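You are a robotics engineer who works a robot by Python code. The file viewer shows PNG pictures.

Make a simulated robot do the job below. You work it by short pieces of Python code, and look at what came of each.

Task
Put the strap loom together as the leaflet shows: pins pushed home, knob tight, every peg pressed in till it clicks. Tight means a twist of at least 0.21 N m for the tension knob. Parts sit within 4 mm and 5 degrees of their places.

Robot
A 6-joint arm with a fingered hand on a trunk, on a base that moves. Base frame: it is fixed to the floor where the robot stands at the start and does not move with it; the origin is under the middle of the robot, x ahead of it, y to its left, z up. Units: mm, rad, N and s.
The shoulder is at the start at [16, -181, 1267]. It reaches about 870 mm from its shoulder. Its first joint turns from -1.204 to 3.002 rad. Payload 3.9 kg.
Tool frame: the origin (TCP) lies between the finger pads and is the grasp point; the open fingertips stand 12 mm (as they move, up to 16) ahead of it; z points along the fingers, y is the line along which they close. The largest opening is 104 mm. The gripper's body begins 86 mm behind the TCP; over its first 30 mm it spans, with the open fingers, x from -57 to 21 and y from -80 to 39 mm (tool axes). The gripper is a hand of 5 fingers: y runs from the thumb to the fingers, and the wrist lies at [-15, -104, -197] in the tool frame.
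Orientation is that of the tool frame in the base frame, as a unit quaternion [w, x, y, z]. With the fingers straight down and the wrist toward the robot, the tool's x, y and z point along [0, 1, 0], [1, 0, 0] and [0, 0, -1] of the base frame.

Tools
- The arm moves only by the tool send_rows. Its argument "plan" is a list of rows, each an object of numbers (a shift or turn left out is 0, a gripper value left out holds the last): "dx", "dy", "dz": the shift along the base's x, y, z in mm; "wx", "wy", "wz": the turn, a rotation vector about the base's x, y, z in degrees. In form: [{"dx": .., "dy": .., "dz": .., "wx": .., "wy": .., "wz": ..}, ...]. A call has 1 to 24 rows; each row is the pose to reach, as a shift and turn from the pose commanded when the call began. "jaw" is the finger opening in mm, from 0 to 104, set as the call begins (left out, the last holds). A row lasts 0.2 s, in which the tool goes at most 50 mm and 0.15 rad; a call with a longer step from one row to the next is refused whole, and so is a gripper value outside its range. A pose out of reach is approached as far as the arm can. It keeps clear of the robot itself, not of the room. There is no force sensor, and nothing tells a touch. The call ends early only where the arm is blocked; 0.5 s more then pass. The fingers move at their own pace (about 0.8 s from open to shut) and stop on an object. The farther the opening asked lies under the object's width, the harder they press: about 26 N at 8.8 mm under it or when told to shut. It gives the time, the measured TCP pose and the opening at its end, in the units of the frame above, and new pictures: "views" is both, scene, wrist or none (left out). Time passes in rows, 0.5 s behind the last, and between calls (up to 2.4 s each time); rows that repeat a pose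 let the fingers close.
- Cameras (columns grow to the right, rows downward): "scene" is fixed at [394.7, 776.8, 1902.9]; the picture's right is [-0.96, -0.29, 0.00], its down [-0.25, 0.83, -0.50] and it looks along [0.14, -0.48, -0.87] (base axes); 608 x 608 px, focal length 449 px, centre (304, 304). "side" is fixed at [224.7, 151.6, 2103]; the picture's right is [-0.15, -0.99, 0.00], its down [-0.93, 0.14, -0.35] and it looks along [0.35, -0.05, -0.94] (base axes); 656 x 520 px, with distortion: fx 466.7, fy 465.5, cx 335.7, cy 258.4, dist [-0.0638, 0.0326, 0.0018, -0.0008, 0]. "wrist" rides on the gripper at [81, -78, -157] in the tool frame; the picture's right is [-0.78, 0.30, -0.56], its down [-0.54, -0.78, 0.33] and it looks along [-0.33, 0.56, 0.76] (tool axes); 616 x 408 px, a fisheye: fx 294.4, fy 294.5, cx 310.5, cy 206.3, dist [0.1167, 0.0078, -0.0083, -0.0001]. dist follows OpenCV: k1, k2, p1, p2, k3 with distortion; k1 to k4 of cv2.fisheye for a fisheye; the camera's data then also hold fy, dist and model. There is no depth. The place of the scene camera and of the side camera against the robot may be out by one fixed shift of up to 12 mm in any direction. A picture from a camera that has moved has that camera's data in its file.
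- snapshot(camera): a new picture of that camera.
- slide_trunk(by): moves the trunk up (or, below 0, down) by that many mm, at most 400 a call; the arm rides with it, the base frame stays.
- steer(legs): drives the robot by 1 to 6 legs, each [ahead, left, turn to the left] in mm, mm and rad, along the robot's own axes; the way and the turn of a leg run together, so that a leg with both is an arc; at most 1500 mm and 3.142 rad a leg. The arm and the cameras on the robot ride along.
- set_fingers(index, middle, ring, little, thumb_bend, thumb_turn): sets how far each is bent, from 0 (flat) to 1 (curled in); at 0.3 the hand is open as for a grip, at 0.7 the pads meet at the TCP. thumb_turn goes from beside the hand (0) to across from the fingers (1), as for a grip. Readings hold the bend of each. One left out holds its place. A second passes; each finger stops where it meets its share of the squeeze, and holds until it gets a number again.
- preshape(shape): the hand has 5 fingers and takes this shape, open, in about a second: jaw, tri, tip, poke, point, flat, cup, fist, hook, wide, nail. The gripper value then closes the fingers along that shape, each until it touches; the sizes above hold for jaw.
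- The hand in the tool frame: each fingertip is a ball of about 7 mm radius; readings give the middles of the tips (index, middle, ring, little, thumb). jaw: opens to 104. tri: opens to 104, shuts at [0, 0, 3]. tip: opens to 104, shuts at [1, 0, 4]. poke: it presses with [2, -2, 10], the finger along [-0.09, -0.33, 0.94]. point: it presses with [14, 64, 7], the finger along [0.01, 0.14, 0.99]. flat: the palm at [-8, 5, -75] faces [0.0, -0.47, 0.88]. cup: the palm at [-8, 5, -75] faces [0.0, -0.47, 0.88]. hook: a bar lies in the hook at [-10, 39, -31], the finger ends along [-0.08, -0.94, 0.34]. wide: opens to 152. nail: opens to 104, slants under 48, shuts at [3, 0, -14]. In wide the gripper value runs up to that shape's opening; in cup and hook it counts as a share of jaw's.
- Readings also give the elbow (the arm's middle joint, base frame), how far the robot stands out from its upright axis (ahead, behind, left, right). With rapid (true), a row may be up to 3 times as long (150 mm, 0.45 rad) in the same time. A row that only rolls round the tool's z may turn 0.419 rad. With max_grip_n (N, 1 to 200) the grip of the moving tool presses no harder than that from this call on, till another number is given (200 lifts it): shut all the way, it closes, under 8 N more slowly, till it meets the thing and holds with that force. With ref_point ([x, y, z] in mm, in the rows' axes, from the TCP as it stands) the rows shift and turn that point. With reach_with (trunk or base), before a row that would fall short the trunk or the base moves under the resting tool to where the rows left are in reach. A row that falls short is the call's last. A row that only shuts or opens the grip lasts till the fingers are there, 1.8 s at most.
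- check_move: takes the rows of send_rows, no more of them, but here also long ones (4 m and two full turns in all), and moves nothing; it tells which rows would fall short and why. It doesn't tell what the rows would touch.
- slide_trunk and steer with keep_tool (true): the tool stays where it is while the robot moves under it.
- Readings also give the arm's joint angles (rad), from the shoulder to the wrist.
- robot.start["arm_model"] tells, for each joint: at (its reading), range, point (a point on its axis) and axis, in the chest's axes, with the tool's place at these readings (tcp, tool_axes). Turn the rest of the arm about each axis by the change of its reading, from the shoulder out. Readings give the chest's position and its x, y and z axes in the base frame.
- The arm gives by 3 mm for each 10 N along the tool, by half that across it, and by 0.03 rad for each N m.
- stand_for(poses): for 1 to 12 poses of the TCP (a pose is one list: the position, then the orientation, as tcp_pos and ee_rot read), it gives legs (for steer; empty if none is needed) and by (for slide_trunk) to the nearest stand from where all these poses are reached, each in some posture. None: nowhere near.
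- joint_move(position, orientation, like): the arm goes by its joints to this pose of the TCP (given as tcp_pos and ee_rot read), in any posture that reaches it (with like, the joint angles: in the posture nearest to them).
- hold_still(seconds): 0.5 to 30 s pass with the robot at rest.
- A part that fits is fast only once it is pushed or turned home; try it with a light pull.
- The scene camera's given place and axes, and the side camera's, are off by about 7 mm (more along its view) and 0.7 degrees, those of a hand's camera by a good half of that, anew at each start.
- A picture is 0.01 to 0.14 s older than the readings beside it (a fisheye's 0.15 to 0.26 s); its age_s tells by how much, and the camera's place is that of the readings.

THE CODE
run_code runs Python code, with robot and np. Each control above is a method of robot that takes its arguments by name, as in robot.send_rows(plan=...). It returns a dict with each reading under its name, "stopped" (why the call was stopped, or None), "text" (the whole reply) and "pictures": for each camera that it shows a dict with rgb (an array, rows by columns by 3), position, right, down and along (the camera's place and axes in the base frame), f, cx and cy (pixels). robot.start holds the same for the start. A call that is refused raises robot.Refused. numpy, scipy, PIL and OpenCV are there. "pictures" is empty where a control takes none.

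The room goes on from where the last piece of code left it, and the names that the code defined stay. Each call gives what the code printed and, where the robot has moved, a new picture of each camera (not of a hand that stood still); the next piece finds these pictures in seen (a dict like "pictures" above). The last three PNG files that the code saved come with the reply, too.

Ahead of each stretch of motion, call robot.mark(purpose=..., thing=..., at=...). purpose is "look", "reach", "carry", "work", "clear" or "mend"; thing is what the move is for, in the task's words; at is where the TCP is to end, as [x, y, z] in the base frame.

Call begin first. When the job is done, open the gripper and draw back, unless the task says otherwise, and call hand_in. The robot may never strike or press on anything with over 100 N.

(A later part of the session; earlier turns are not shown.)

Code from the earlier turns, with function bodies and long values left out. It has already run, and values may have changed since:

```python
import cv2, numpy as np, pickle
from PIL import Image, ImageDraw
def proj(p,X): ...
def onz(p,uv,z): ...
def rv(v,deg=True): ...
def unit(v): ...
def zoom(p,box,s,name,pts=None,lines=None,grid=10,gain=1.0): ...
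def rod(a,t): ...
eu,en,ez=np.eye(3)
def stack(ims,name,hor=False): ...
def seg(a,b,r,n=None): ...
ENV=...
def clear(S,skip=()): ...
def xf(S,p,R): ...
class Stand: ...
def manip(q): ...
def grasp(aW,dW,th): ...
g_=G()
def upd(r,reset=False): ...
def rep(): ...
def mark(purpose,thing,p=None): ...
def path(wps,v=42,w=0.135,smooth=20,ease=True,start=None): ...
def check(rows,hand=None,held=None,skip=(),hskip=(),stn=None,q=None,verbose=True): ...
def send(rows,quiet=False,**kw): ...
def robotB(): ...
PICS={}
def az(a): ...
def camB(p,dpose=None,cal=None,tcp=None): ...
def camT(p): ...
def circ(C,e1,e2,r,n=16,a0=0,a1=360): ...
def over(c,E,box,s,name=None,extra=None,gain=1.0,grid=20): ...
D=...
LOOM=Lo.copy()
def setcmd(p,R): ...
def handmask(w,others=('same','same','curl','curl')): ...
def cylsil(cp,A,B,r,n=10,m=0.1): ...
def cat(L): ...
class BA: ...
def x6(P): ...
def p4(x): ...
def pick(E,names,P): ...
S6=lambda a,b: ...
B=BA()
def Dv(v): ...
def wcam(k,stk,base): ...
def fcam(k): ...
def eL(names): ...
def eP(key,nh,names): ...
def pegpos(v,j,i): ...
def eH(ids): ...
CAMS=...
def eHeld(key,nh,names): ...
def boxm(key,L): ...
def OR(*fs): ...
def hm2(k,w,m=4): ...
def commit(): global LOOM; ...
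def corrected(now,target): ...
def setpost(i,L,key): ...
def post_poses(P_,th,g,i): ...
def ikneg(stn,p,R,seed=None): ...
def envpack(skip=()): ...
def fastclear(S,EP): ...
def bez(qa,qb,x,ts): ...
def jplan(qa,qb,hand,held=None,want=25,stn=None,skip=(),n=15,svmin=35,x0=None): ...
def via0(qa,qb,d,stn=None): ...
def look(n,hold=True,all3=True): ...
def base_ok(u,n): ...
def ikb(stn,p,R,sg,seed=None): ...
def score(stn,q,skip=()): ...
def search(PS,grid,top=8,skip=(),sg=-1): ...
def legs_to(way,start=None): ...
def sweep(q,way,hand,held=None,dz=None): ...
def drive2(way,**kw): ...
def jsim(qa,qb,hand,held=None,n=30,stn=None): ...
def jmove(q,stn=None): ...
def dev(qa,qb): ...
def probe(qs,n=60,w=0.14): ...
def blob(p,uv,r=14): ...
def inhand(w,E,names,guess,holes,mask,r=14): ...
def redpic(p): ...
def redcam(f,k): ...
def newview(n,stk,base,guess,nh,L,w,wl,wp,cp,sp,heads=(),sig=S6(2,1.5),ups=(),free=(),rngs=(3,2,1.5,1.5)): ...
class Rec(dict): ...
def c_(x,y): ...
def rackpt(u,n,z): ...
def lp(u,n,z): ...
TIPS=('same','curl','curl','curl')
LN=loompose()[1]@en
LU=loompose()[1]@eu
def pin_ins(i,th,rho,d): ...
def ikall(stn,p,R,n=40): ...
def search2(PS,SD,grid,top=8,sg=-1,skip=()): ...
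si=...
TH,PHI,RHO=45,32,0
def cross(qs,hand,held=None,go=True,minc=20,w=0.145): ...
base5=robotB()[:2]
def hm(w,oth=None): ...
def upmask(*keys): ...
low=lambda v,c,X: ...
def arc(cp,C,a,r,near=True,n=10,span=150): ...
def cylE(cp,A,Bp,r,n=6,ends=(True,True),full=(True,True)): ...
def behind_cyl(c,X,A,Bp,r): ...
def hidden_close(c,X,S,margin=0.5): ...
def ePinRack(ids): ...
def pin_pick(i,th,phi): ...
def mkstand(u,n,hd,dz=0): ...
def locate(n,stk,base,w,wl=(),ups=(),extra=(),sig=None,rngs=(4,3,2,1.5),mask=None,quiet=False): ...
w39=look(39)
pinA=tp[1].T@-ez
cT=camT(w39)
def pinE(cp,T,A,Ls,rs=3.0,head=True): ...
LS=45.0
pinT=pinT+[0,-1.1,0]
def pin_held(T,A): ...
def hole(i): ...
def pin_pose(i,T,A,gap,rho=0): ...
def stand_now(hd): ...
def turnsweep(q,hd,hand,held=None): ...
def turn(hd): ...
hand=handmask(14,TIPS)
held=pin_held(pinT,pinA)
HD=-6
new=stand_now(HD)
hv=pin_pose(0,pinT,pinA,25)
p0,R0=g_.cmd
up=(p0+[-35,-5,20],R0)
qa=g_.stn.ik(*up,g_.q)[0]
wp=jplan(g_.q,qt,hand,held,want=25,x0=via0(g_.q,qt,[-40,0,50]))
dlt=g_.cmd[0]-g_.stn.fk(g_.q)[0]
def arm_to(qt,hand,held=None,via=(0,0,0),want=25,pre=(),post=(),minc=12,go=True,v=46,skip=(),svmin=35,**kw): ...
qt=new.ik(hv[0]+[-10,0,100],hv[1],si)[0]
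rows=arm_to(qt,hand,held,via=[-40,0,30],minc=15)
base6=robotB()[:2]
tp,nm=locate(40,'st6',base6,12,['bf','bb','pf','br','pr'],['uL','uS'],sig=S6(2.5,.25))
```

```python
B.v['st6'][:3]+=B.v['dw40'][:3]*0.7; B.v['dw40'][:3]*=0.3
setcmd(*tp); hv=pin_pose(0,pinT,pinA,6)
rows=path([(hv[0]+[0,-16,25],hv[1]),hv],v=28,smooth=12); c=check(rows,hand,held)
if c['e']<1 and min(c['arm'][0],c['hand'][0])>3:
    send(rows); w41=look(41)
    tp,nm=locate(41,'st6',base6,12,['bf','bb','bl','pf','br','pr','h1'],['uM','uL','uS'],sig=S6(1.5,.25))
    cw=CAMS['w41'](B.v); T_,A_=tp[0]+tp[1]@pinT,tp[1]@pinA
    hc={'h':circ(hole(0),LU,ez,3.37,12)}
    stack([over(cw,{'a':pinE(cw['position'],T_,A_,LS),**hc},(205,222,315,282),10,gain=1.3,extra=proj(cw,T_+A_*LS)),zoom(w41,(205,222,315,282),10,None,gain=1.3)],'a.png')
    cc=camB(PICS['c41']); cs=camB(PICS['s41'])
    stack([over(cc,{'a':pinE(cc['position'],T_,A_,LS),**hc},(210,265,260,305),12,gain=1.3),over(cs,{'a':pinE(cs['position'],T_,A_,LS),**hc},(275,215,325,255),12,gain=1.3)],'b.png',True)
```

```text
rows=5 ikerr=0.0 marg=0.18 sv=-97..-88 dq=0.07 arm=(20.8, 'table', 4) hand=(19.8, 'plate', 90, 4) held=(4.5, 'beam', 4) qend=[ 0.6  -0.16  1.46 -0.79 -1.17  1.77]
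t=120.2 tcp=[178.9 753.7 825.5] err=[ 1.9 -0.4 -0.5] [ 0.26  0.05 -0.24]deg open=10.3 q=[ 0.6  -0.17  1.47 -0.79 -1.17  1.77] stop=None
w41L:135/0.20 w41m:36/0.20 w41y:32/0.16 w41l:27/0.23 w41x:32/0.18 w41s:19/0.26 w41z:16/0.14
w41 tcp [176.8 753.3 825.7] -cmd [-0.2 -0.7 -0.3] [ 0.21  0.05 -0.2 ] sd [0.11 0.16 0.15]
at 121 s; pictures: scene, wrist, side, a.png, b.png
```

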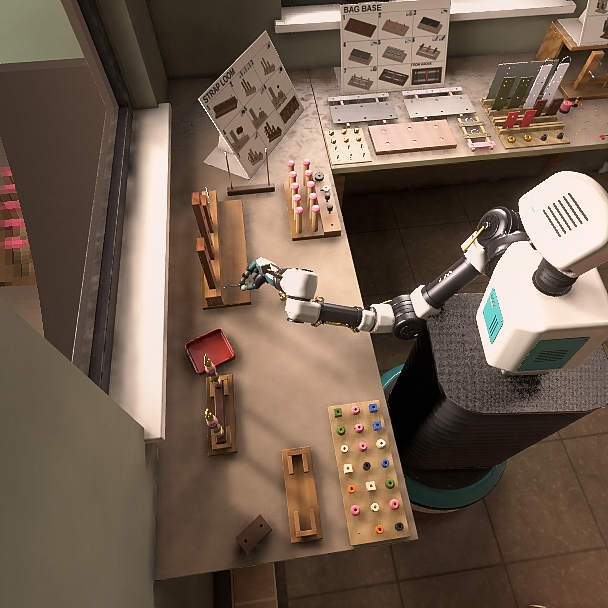

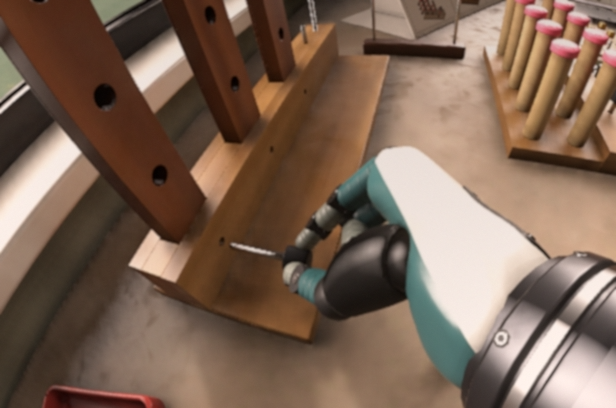

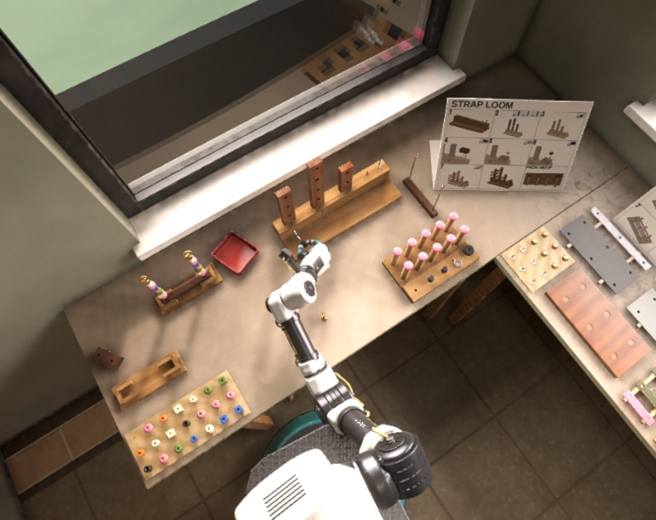

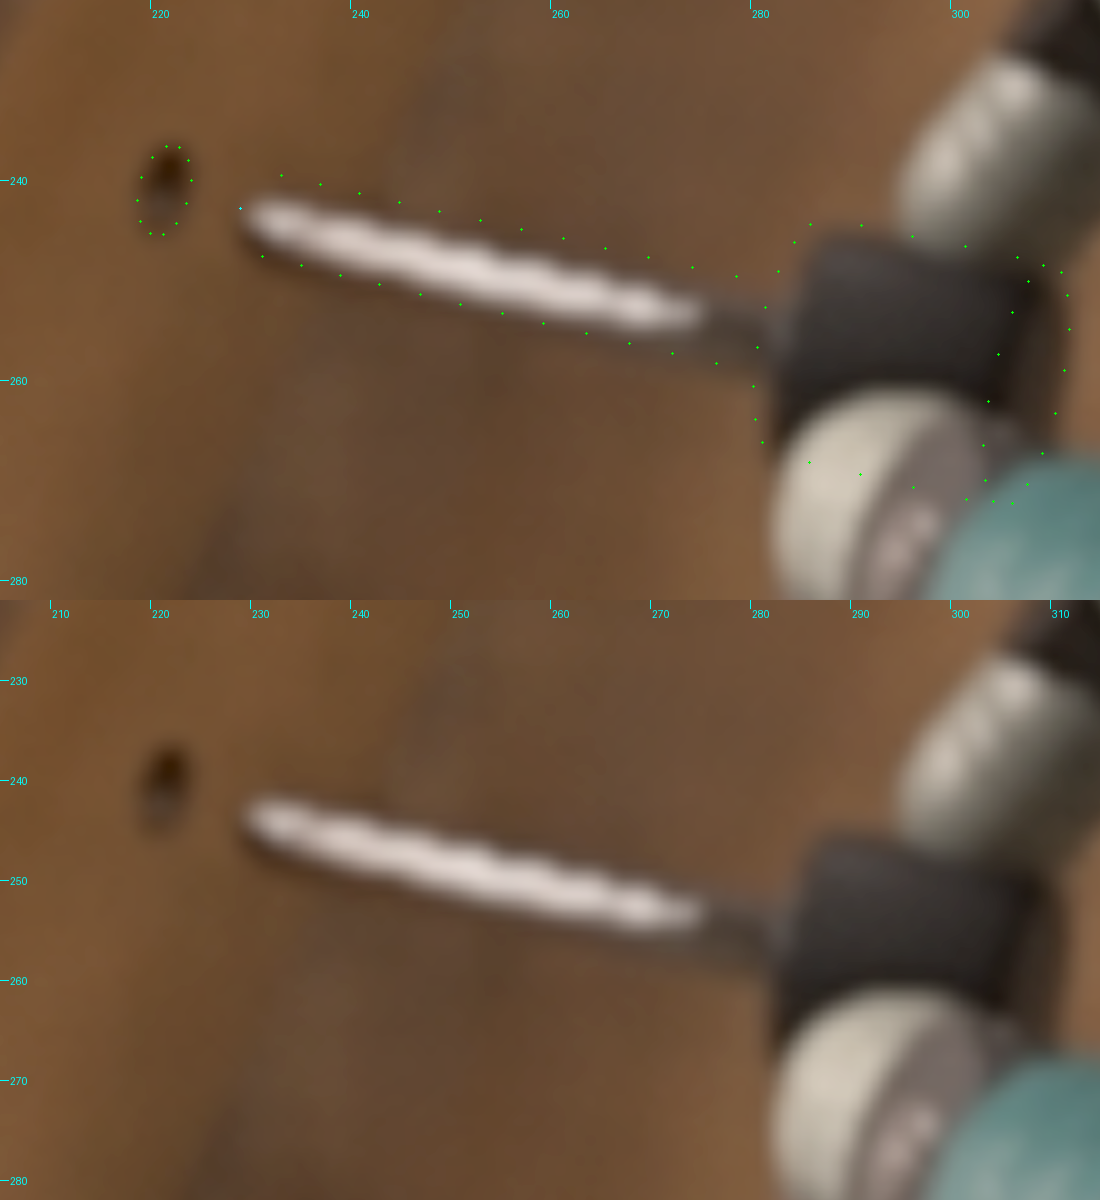

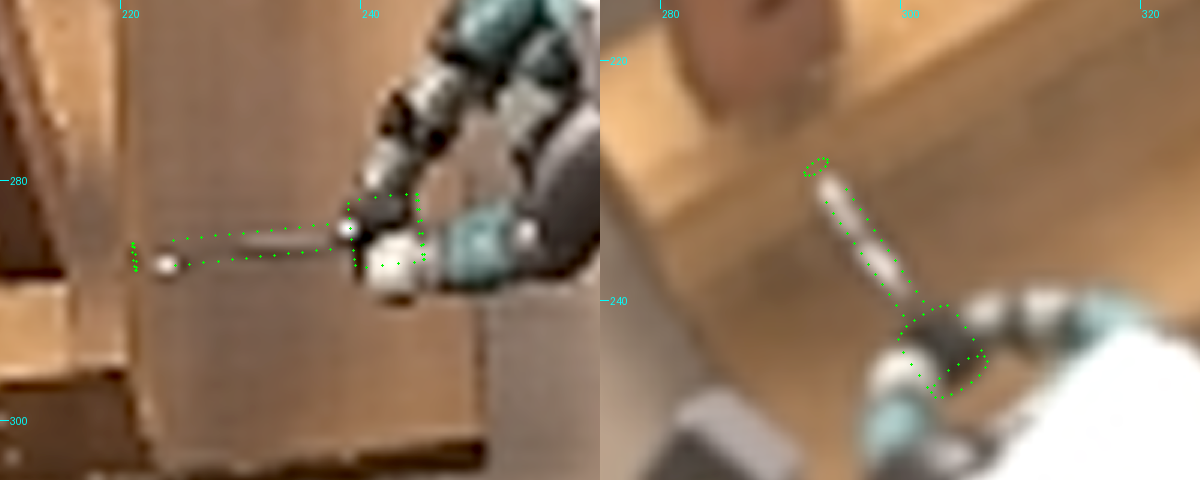

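```python
import os
print(open('printed.txt').read()[-600:]); print(os.listdir('pics')[-10:], len(os.listdir('pics')))
print(list(PICS.keys())[-20:]); print(list(B.v.keys()))
rep(); print(D); print(LOOM)
Image.fromarray(PICS['w41']['rgb']).resize((1232,816),Image.BICUBIC).save('a.png')
Image.fromarray(PICS['c41']['rgb']).resize((1216,1216),Image.BICUBIC).save('b.png')
```

```text
['012_scene.json', '370_wrist.json', '092_scene.json', '159_wrist.json', '067_wrist.json', '035_wrist.png', '466_wrist.png', '445_scene.png', '238_wrist.json', '479_wrist.json'] 1204
['w34', 's34', 'c34', 'w35', 's35', 'c35', 'w36', 's36', 'c36', 'w37', 'w38', 'w39', 's39', 'c39', 'w40', 's40', 'c40', 'w41', 's41', 'c41']
['D', 'W', 'S', 'C', 'loom', 'PM', 'PL', 'PS', 'rack', 'head', 'st0', 'st1', 'dw0', 'dw1', 'dw2', 'dw3', 'dw6', 'hp', 'dw7', 'hp7', 'dw8', 'hp8', 'dw9', 'hp9', 'dw10', 'hp10', 'st2', 'dw12', 'dw11', 'dw14', 'uM', 'hp14', 'dw15', 'hp15', 'dw16', 'hp16', 'dw17', 'hp17', 'dw18', 'hp18', 'dw19', 'hp19', 'dw20', 'hp20', 'dw21', 'hp21', 'uL', 'st3', 'dw22', 'st4', 'dw25', 'dw26', 'hp26', 'dw27', 'hp27', 'dw28', 'hp28', 'dw29', 'hp29', 'dw30', 'hp30', 'dw31', 'hp31', 'dw32', 'hp32', 'dw33', 'hp33', 'uS', 'st5', 'dw35', 'dw34', 'pind', 'pinz', 'pin0', 'pin1', 'pin2', 'dw36', 'dw37', 'dw38', 'st6', 'dw40', 'dw41']
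t=120.7 tcp=[178.9 753.5 825.1] err=[ 1.8 -0.6 -0.9] [ 0.13  0.18 -0.21]deg open=10.2 q=[ 0.6  -0.17  1.47 -0.79 -1.17  1.77] stop=None
{'bu0': np.float64(-144.33754302716306), 'bu1': np.float64(254.19613794621318), 'bn': np.float64(22.06116370647571), 'mw': np.float64(20.455179689355997), 'mt': np.float64(9.283671160841195), 'pn': np.float64(-98.76072999796341), 'pz': np.float64(-49.99339440781616), 'tz': np.float64(-66.58782789142393), 'hz': np.float64(-23.698242016423613), 'hr': 3.2, 'pw': np.float64(19.931068894252125), 'pt': np.float64(17.905937161572968), 'pr': np.float64(6.292093532096018), 'pr2': np.float64(3.374549695434872), 'ptop': np.float64(19.789837802093984), 'ppin': np.float64(68.8781238806312), 'pbot': np.float64(24.97699501619123), 's1': 183.5, 's2': 228.0}
[275.19 841.41 846.95   0.56]
at 121 s; pictures: a.png, b.png
```

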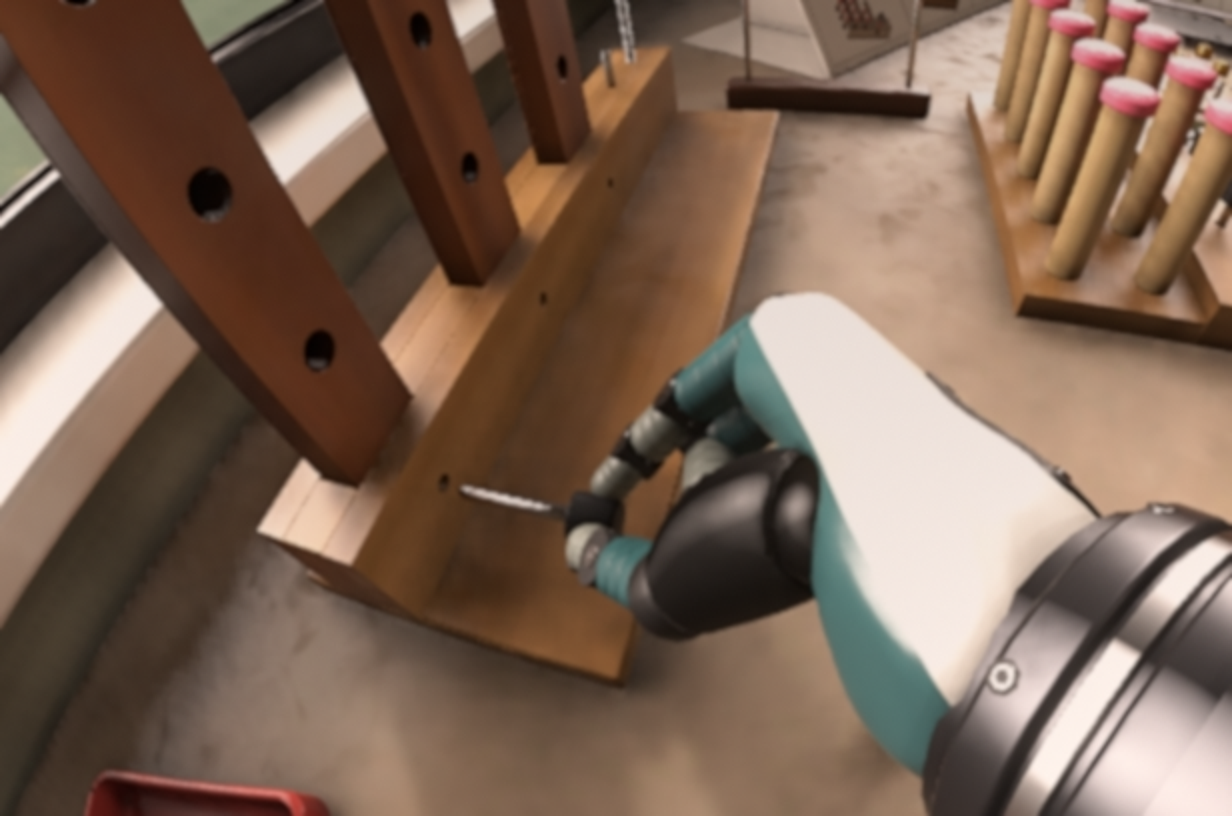

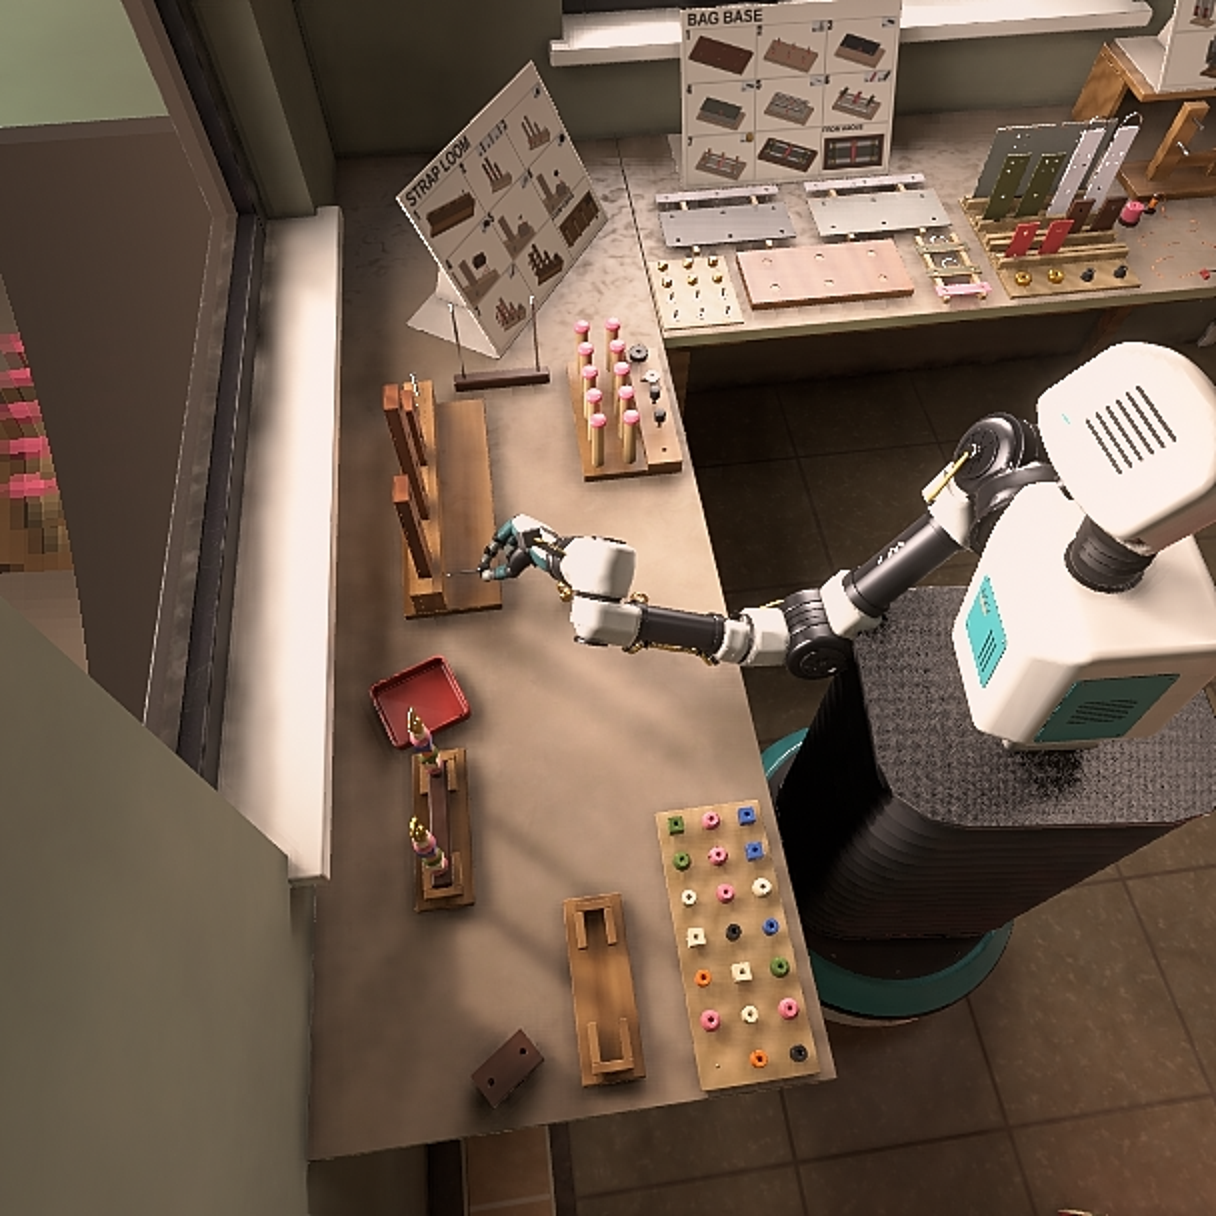

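```python
print(pinT,pinA,LS,LN,g_.cmd[0]); print(hole(0))
tp=[o for o in B.obs if o['name'].startswith('w41')]; print([o['name'] for o in B.obs][-14:])
c=tp[0]['cam'](B.v); P=c['tcpc']
T=P[0]+P[1]@pinT; A=P[1]@pinA; print('T',T,'A',A,'tip',T+A*LS, 'rel hole',T+A*LS-hole(0))
E={'p':pinE(c['position'],T,A,LS),'h':circ(hole(0),LU,ez,3.37,12)}
im1=over(c,E,(205,220,325,290),9,None,gain=1.5,grid=10)
im0=zoom(c,(205,220,325,290),9,None,gain=1.5)
stack([im0,im1],'a.png')
print(c['position'], unit(hole(0)-c['position']))
```

```text
[ 7.4  -0.93 11.44] [0.7  0.   0.71] 45.0 [-0.01  1.    0.  ] [177.03 754.05 826.04]
[175.41 818.37 823.25]
['w38x', 'w38N', 'w40L', 'w40l', 'w40x', 'w40s', 'w40z', 'w41L', 'w41m', 'w41y', 'w41l', 'w41x', 'w41s', 'w41z']
T [175.76 766.66 822.98] A [-0.01  1.    0.  ] tip [175.48 811.66 823.15] rel hole [ 0.06 -6.71 -0.1 ]
[ 98.7  694.9  992.49] [ 0.34  0.55 -0.76]
at 121 s; pictures: a.png
```

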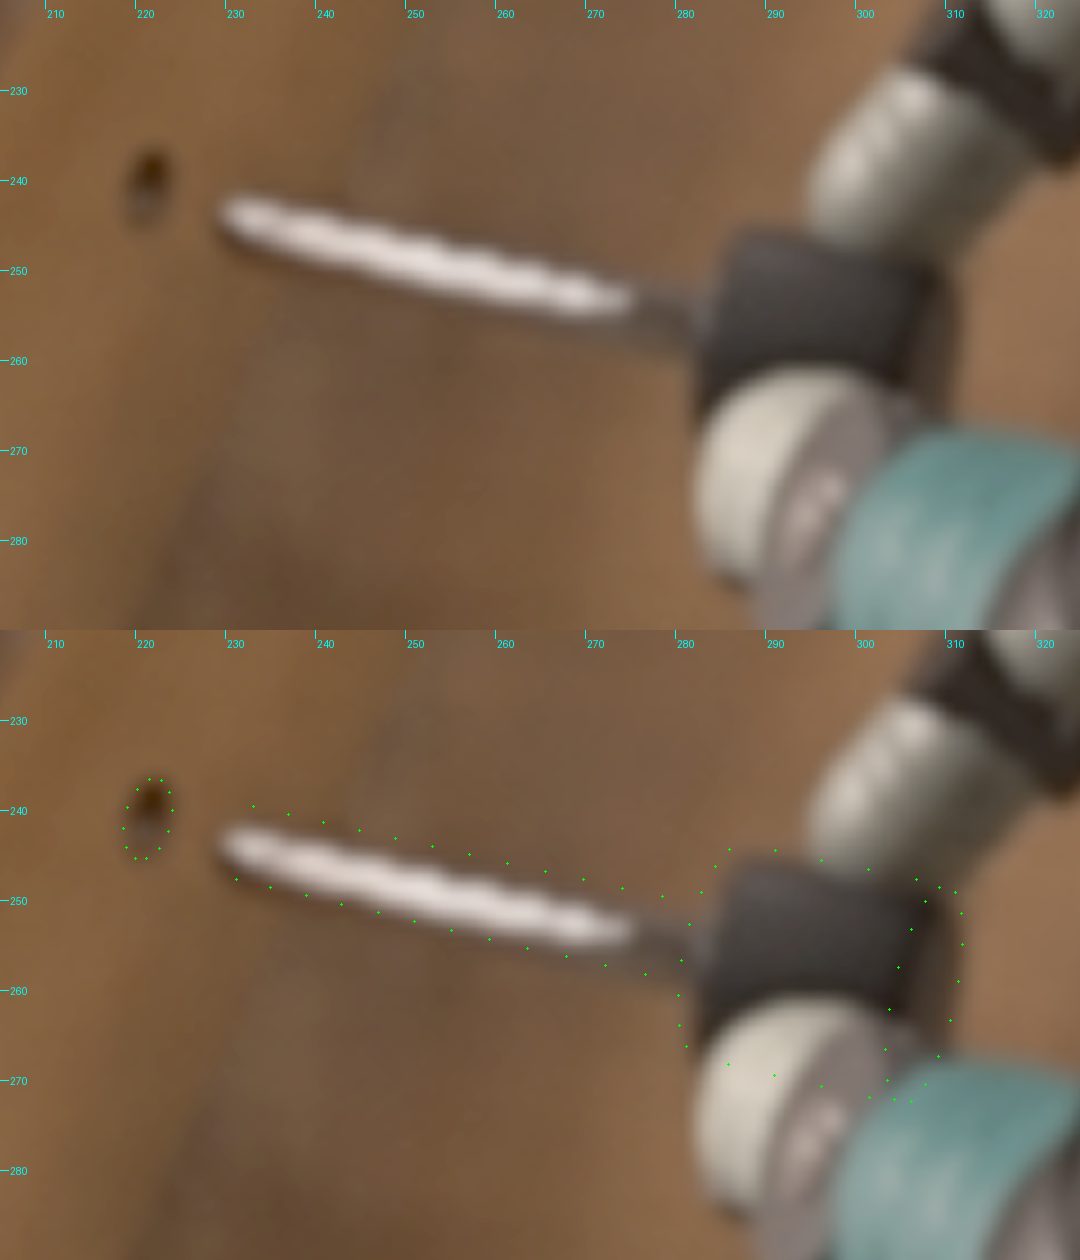

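```python
mark('carry','pin',g_.cmd[0]+LN*9.5)
p0,R0=g_.cmd; cor=np.array([0.65,0,0.25])
rows=[(p0+cor+LN*d,R0) for d in (3,6,8,9.7)]
send(rows); look(42)
wl=['bf','bl','pf','pl','h0','h1']
tp,names=locate(42,'st6',base6,10,wl,['uM','uL','uS'])
c=CAMS['w42'](B.v); P=c['tcpc']
T=P[0]+P[1]@pinT; A=P[1]@pinA; print('T',T,'A',A,'rel hole',T+A*LS-hole(0))
E={'p':pinE(c['position'],T,A,LS),'h':circ(hole(0),LU,ez,3.37,12)}
im1=over(c,E,(205,220,325,290),9,None,gain=1.5,grid=10)
im0=zoom(c,(205,220,325,290),9,None,gain=1.5)
stack([im0,im1],'a.png'); rep()
```

```text
t=122.1 tcp=[180.2 763.  825. ] err=[ 2.6 -0.8 -1.3] [ 0.17  0.13 -0.08]deg open=10.0 q=[ 0.62 -0.16  1.42 -0.79 -1.16  1.78] stop=None
w42L:116/0.33 w42m:37/0.20 w42y:32/0.15 w42l:28/0.28 w42x:32/0.17 w42s:19/0.18 w42z:16/0.24
w42 tcp [178.3 763.  826.4] -cmd [ 0.7 -0.7  0.1] [ 0.2   0.06 -0.17] sd [0.09 0.13 0.12]
T [177.19 776.34 823.66] A [-0.01  1.    0.  ] rel hole [1.47 2.97 0.57]
t=122.7 tcp=[180.1 762.6 825.3] err=[ 2.5 -1.2 -1. ] [ 0.13  0.18 -0.21]deg open=0.2 q=[ 0.62 -0.16  1.42 -0.79 -1.16  1.78] stop=None
at 123 s; pictures: scene, wrist, side, a.png
```

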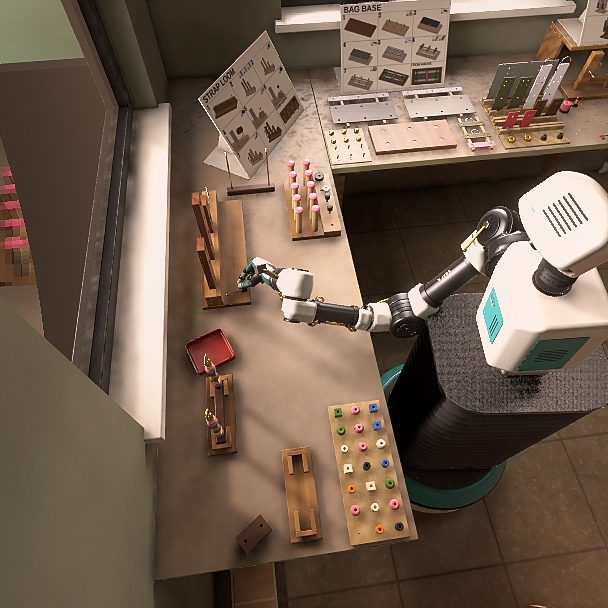

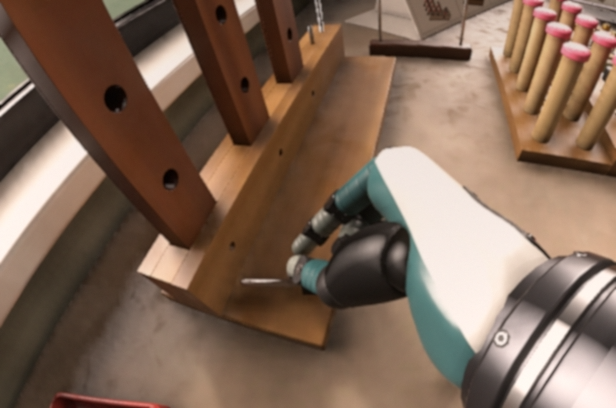

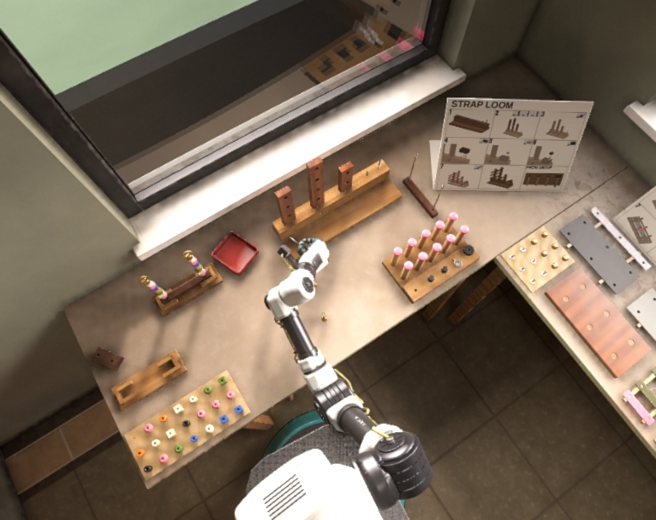

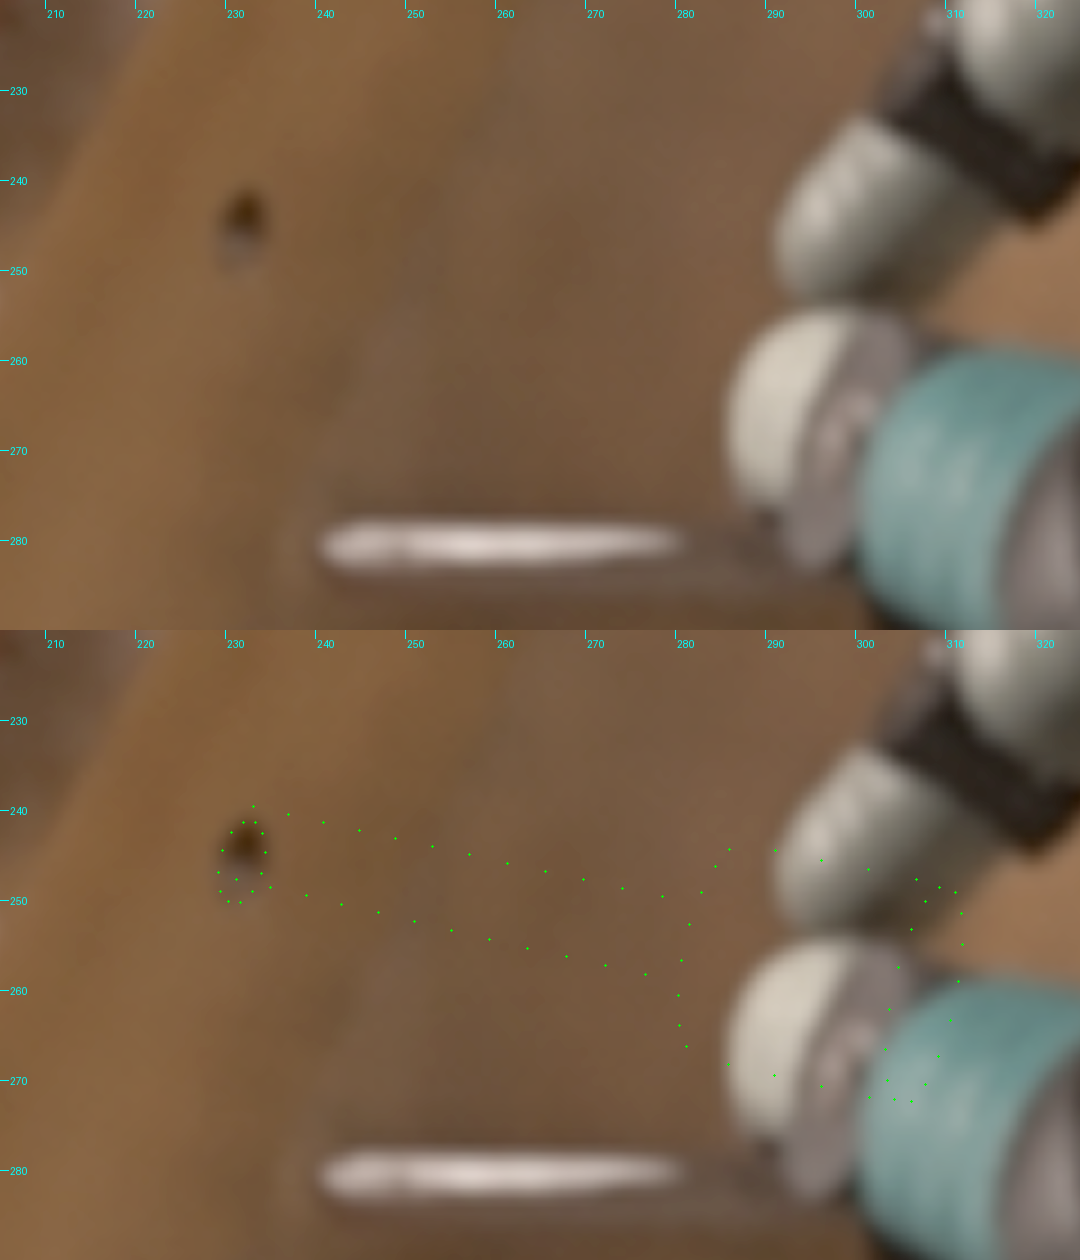

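```python
for k in ['w36','w37','w38','w39','w40','w41','w42']:
    print(k,PICS[k]['tips'][[0,4]].round(1).tolist(), PICS[k]['tcp'][0].round(1))
look(43,hold=False)
ims=[zoom(PICS[k],(215,215,345,305),4.5,None,gain=1.5,grid=20) for k in ['w36','w37','w38','w39','w40','w41','w42','w43']]
o=Image.new('RGB',(585*2,405*4))
for i,im in enumerate(ims): o.paste(im,(585*(i%2),405*(i//2)))
o.save('a.png')
stack([zoom(PICS['c43'],(195,255,275,320),9,None,gain=1.3),zoom(PICS['s43'],(260,210,340,275),9,None,gain=1.3)],'b.png',hor=True)
print(g_.r['text'])
```

```text
w36 [[-0.1, 19.9, 4.1], [0.3, -22.1, 4.3]] [370.  462.5 884.7]
w37 [[-0.1, 19.9, 4.1], [0.3, -22.1, 4.3]] [371.  467.  836.7]
w38 [[1.0, 12.2, 3.4], [0.8, -11.3, 2.1]] [372.2 463.7 839.7]
w39 [[1.0, 12.2, 3.4], [0.8, -11.3, 2.1]] [372.9 461.9 881.8]
w40 [[1.6, 11.3, 3.3], [0.1, -11.5, 2.1]] [166.9 735.1 923. ]
w41 [[2.6, 12.0, 3.7], [0.7, -12.9, 3.2]] [178.8 753.3 825.2]
w42 [[2.5, 6.2, 4.3], [0.0, -6.5, 3.3]] [179.8 763.1 825.3]
time: 122.7
tcp_pos: [768.9, 150.8, 825.3]
ee_rot: [-0.085, 0.901, 0.199, 0.377]
opening: 0.2
shape: tip
bend: [0.69, 0.93, 0.95, 0.96, 0.7, 1.0]
fingertips: [[2.5, 6.2, 4.3], [-8.6, -3.3, -46.7], [-24.8, -7.5, -56.2], [-36.0, -8.0, -61.9], [0.0, -6.5, 3.3]]
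joint angles: [0.623, -0.161, 0.0, 1.424, -0.792, -1.161, 1.784]
elbow: [306.2, 127.4, 848.0]
trunk travel left (down, up): [-231.0, 226.0]
robot x, y, heading: [51.5, 179.6, 0.321]
stands out: [689.0, 324.0, 284.0, 305.0]
chest position: [59.0, 178.9, 1126.7]
chest axes: [[0.9394, 0.3145, -0.1364], [-0.3172, 0.9483, 0.0017], [0.1298, 0.0417, 0.9907]]
at 123 s; pictures: a.png, b.png
```

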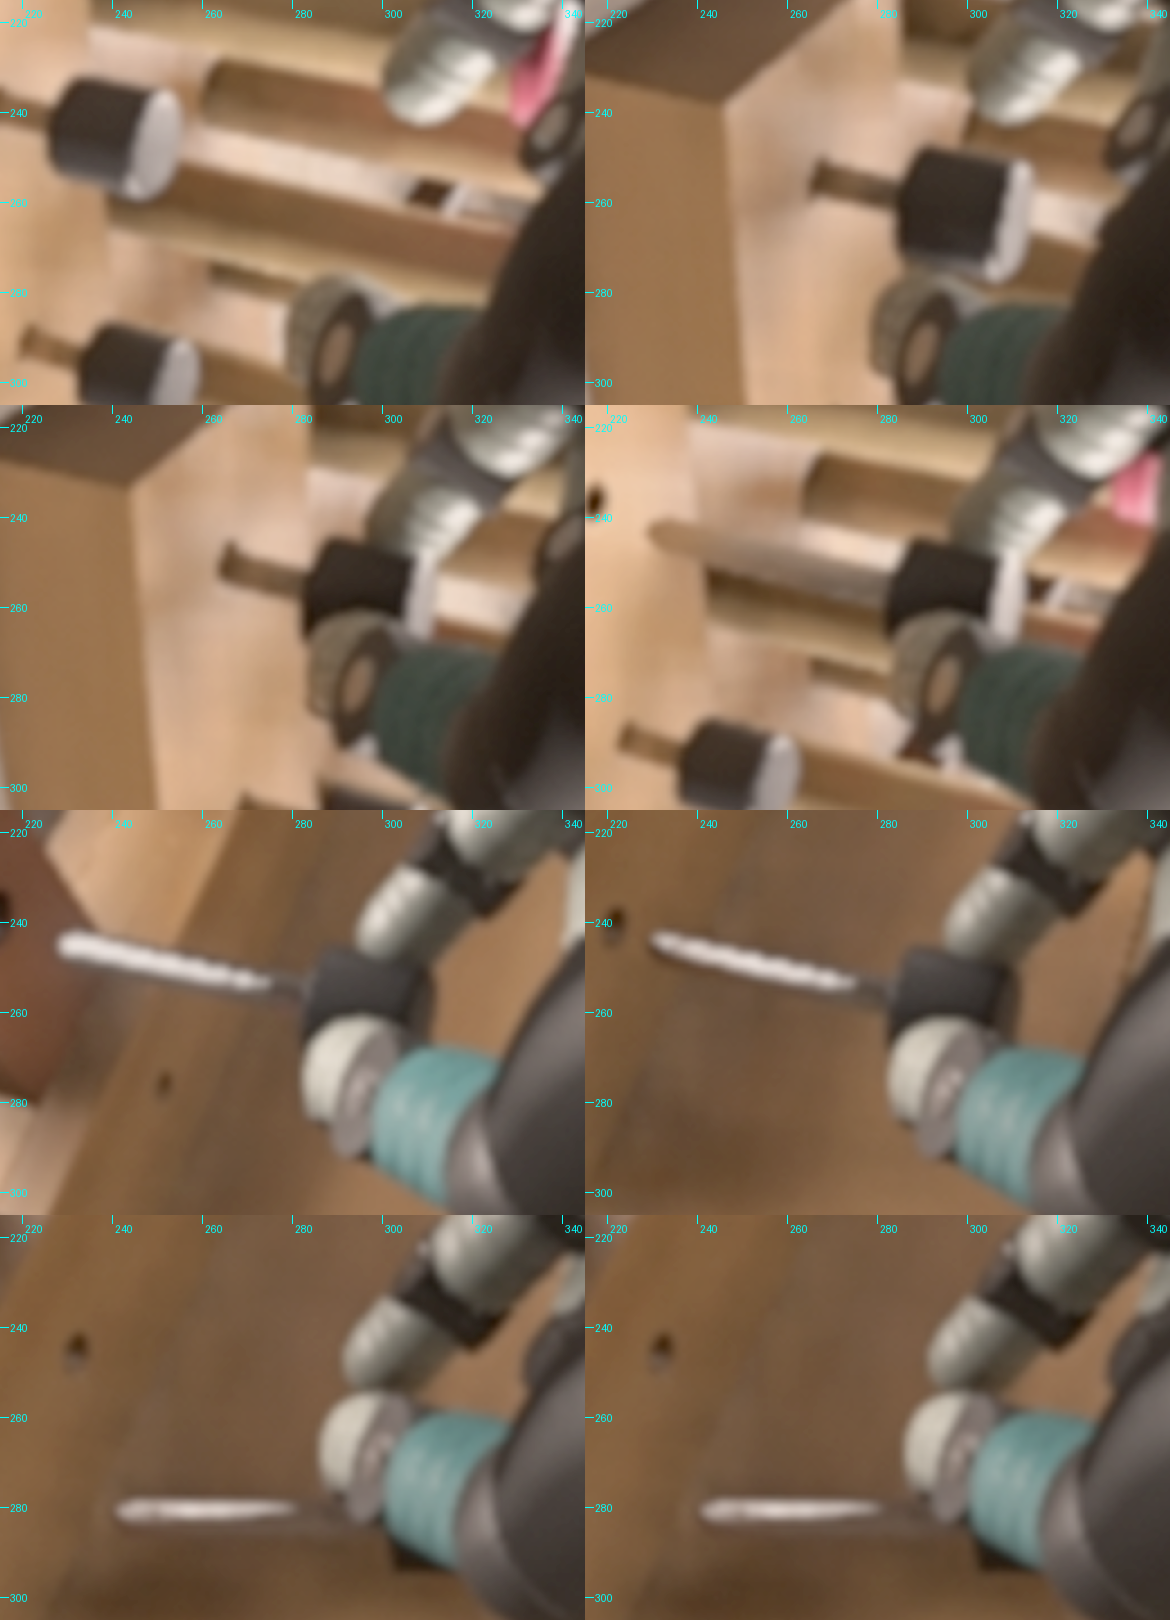

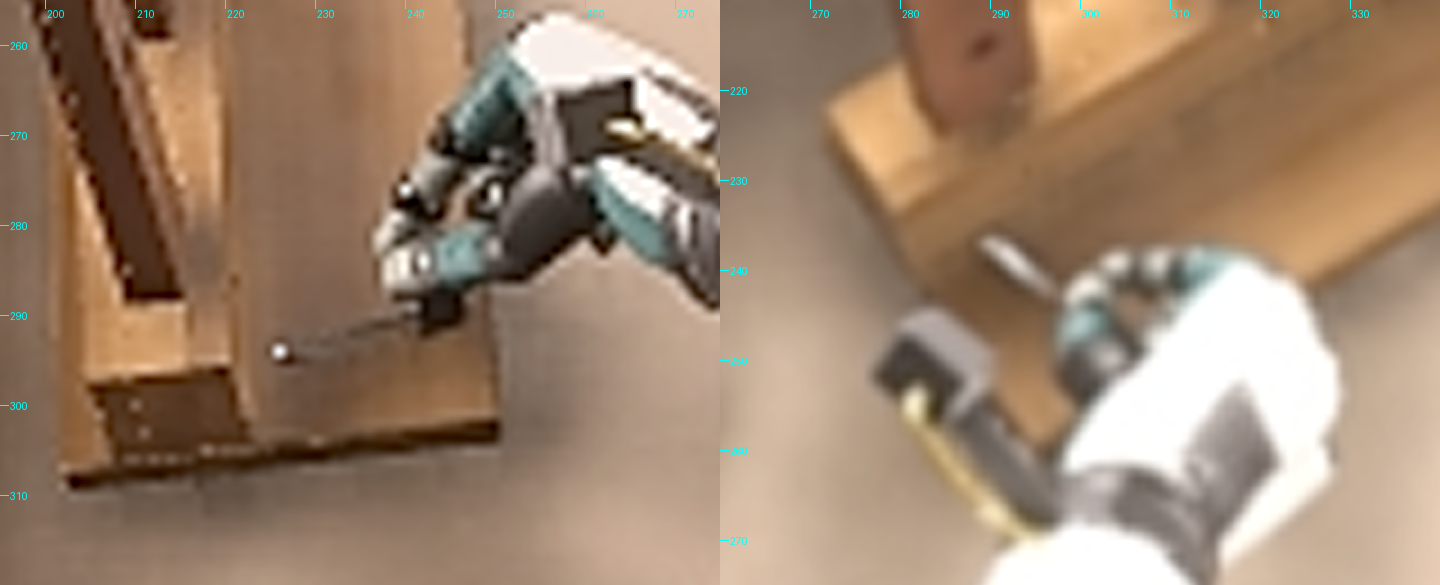

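```python
tp,names=locate(43,'st6',base6,0,wl,['uM','uL','uS'])
cw=CAMS['w43'](B.v); cs=camB(PICS['s43']); cc=camB(PICS['c43'])
ZP=LOOM[2]+D['pz']; print('plate',ZP)
print('tip w',onz(cw,(240.3,281),ZP+3),'tip c',onz(cc,(225.5,294.3),ZP+3),'tip s',onz(cs,(288.7,236.3),ZP+3))
print('shaft w',onz(cw,(285,282.3),ZP+6.5),'head c',onz(cc,(243.3,289.3),ZP+8.4))
print(B.v['pind'],B.v['pinz'])
def lyingpin(x,rh=7.5,Ls=45):
    # x: head underside centre u,n, yaw
    s=(rh-3)/(Ls-3); A=az(x[2])*np.sqrt(1-s*s)-ez*s
    return np.array([x[0],x[1],ZP+rh]),A
tipw=onz(cw,(240.3,281),ZP+3); sh=onz(cw,(285,282.3),ZP+6.5); yaw=np.degrees(np.arctan2(*(tipw-sh)[[1,0]])); T=tipw-az(yaw)*45; print(yaw,T)
T,A=lyingpin([T[0],T[1],yaw])
ims=[over(c,{'p':pinE(c['position'],T,A,45)},bb,s,None,gain=1.6,grid=10) for c,bb,s in((cw,(230,255,335,305),11),(cc,(210,275,262,302),22))]
stack(ims,'a.png')
zoom(PICS['w39'],(222,228,322,278),12,'b.png',gain=1.2)
```

```text
w43L:114/0.28 w43m:37/0.16 w43y:32/0.16 w43l:28/0.28 w43x:32/0.15 w43s:19/0.25 w43z:16/0.13
w43 tcp [178.2 762.9 826.5] -cmd [ 0.6 -0.8  0.2] [ 0.21  0.07 -0.15] sd [0.09 0.12 0.12]
plate 796.9562589426597
tip w [159.05 812.82 799.96] tip c [162.39 809.96 799.96] tip s [155.58 814.55 799.96]
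shaft w [165.94 777.46 803.46] head c [169.7  757.86 805.36]
[ 8.27 15.99  3.  ] [826.73]
101.02480826613399 [167.66 768.65 799.96]
at 123 s; pictures: a.png, b.png
```

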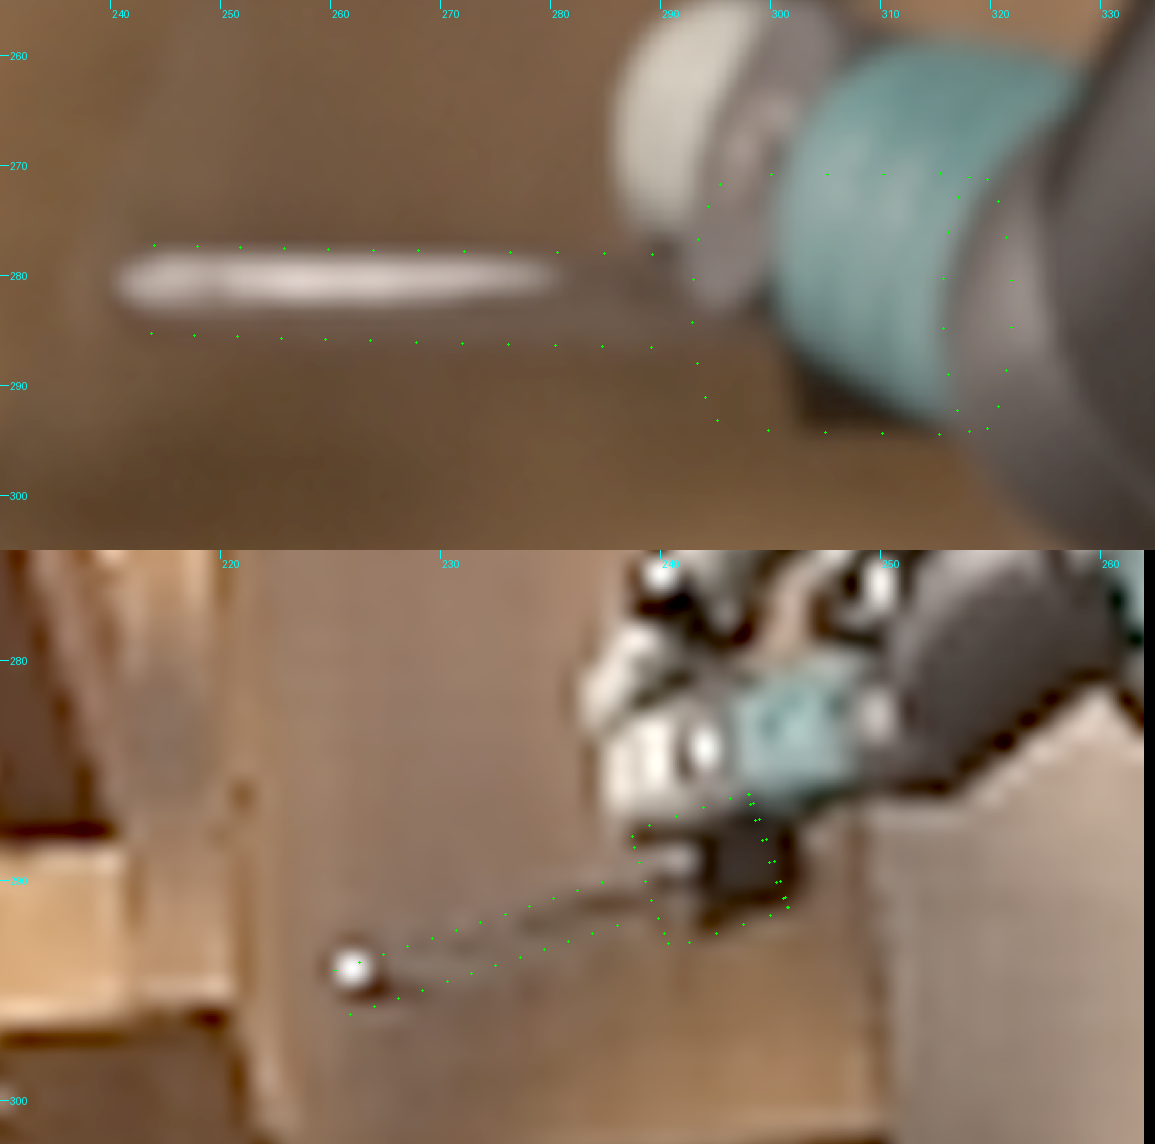

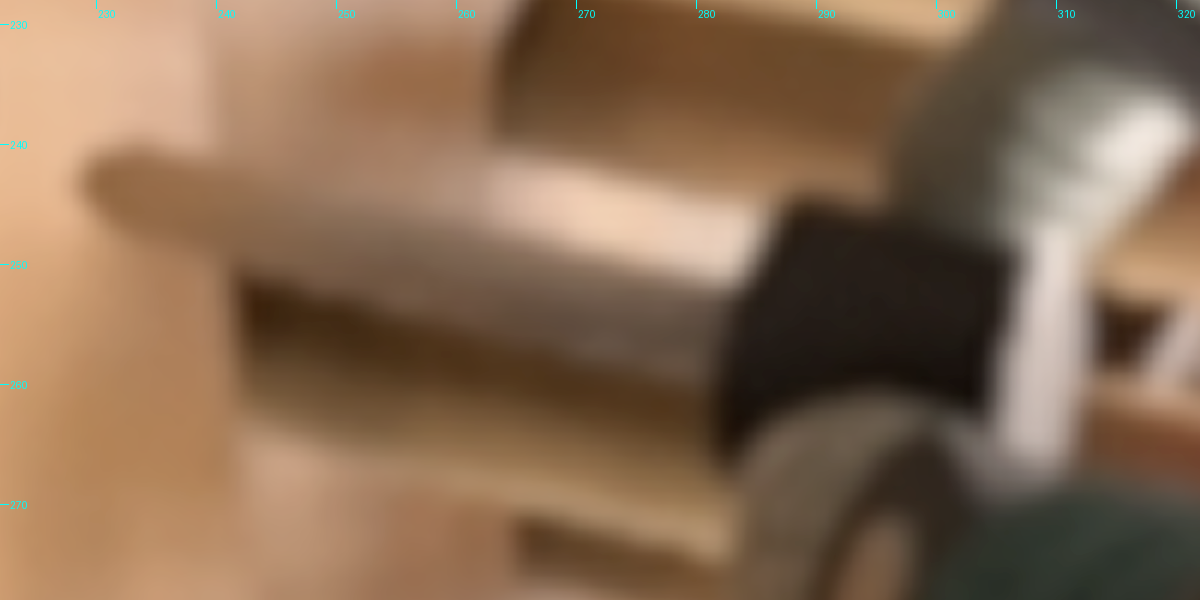

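```python
def pinE2(cp,T,A,Ls,rh=8.0,hl=16):
    L=cylsil(cp,T+A*3,T+A*(Ls-3),3.0,12,0.02)+cylE(cp,T-A*hl,T,rh,4)
    v=unit(cp-(T+A*(Ls-3))); e1=unit(A-v*(A@v)); L.append(circ(T+A*(Ls-3),e1,np.cross(v,e1),3.0,5,-80,80))
    return cat(L)
for Ls in (50,52,54):
    T,A=lyingpin([*(tipw-az(yaw)*Ls)[:2],yaw],8.0,Ls); X=pinE2(cw['position'],T,A,Ls)[0]; uv=proj(cw,X); print(Ls,uv[24:32].round(1).tolist())
Ls=52; T,A=lyingpin([*(tipw-az(yaw)*Ls)[:2],yaw],8.0,Ls)
ims=[over(c,{'p':pinE2(c['position'],T,A,Ls)},bb,s,None,gain=1.6,grid=10) for c,bb,s in((cw,(230,265,335,305),11),(cc,(210,280,262,300),22))]
stack(ims,'a.png')
ims=[]
for n in (39,40,41):
    P=CAMS['w%d'%n](B.v)['tcpc'] if 'w%d'%n in CAMS else PICS['w%d'%n]['tcp']; T=P[0]+P[1]@pinT; A=P[1]@pinA; row=[]
    for k in 'cs':
        c=camB(PICS[k+str(n)]); u=proj(c,T+A*20)[0]; bb=(u[0]-20,u[1]-14,u[0]+20,u[1]+14)
        row.append(over(c,{'p':pinE2(c['position'],T,A,45)},bb,15,None,gain=1.4,grid=10))
    o=Image.new('RGB',(1200,420)); o.paste(row[0],(0,0)); o.paste(row[1],(600,0)); ims.append(o)
stack(ims,'b.png')
```

```text
50 [[322.6, 294.5], [317.3, 294.4], [312.0, 294.3], [306.8, 294.2], [322.6, 270.9], [317.3, 271.0], [312.2, 271.0], [307.0, 271.0]]
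52 [[325.5, 294.6], [320.1, 294.6], [314.9, 294.5], [309.6, 294.4], [325.5, 271.1], [320.2, 271.1], [315.0, 271.1], [309.9, 271.2]]
54 [[328.4, 294.8], [323.0, 294.7], [317.7, 294.6], [312.5, 294.5], [328.4, 271.2], [323.1, 271.2], [317.9, 271.3], [312.7, 271.3]]
at 123 s; pictures: a.png, b.png
```

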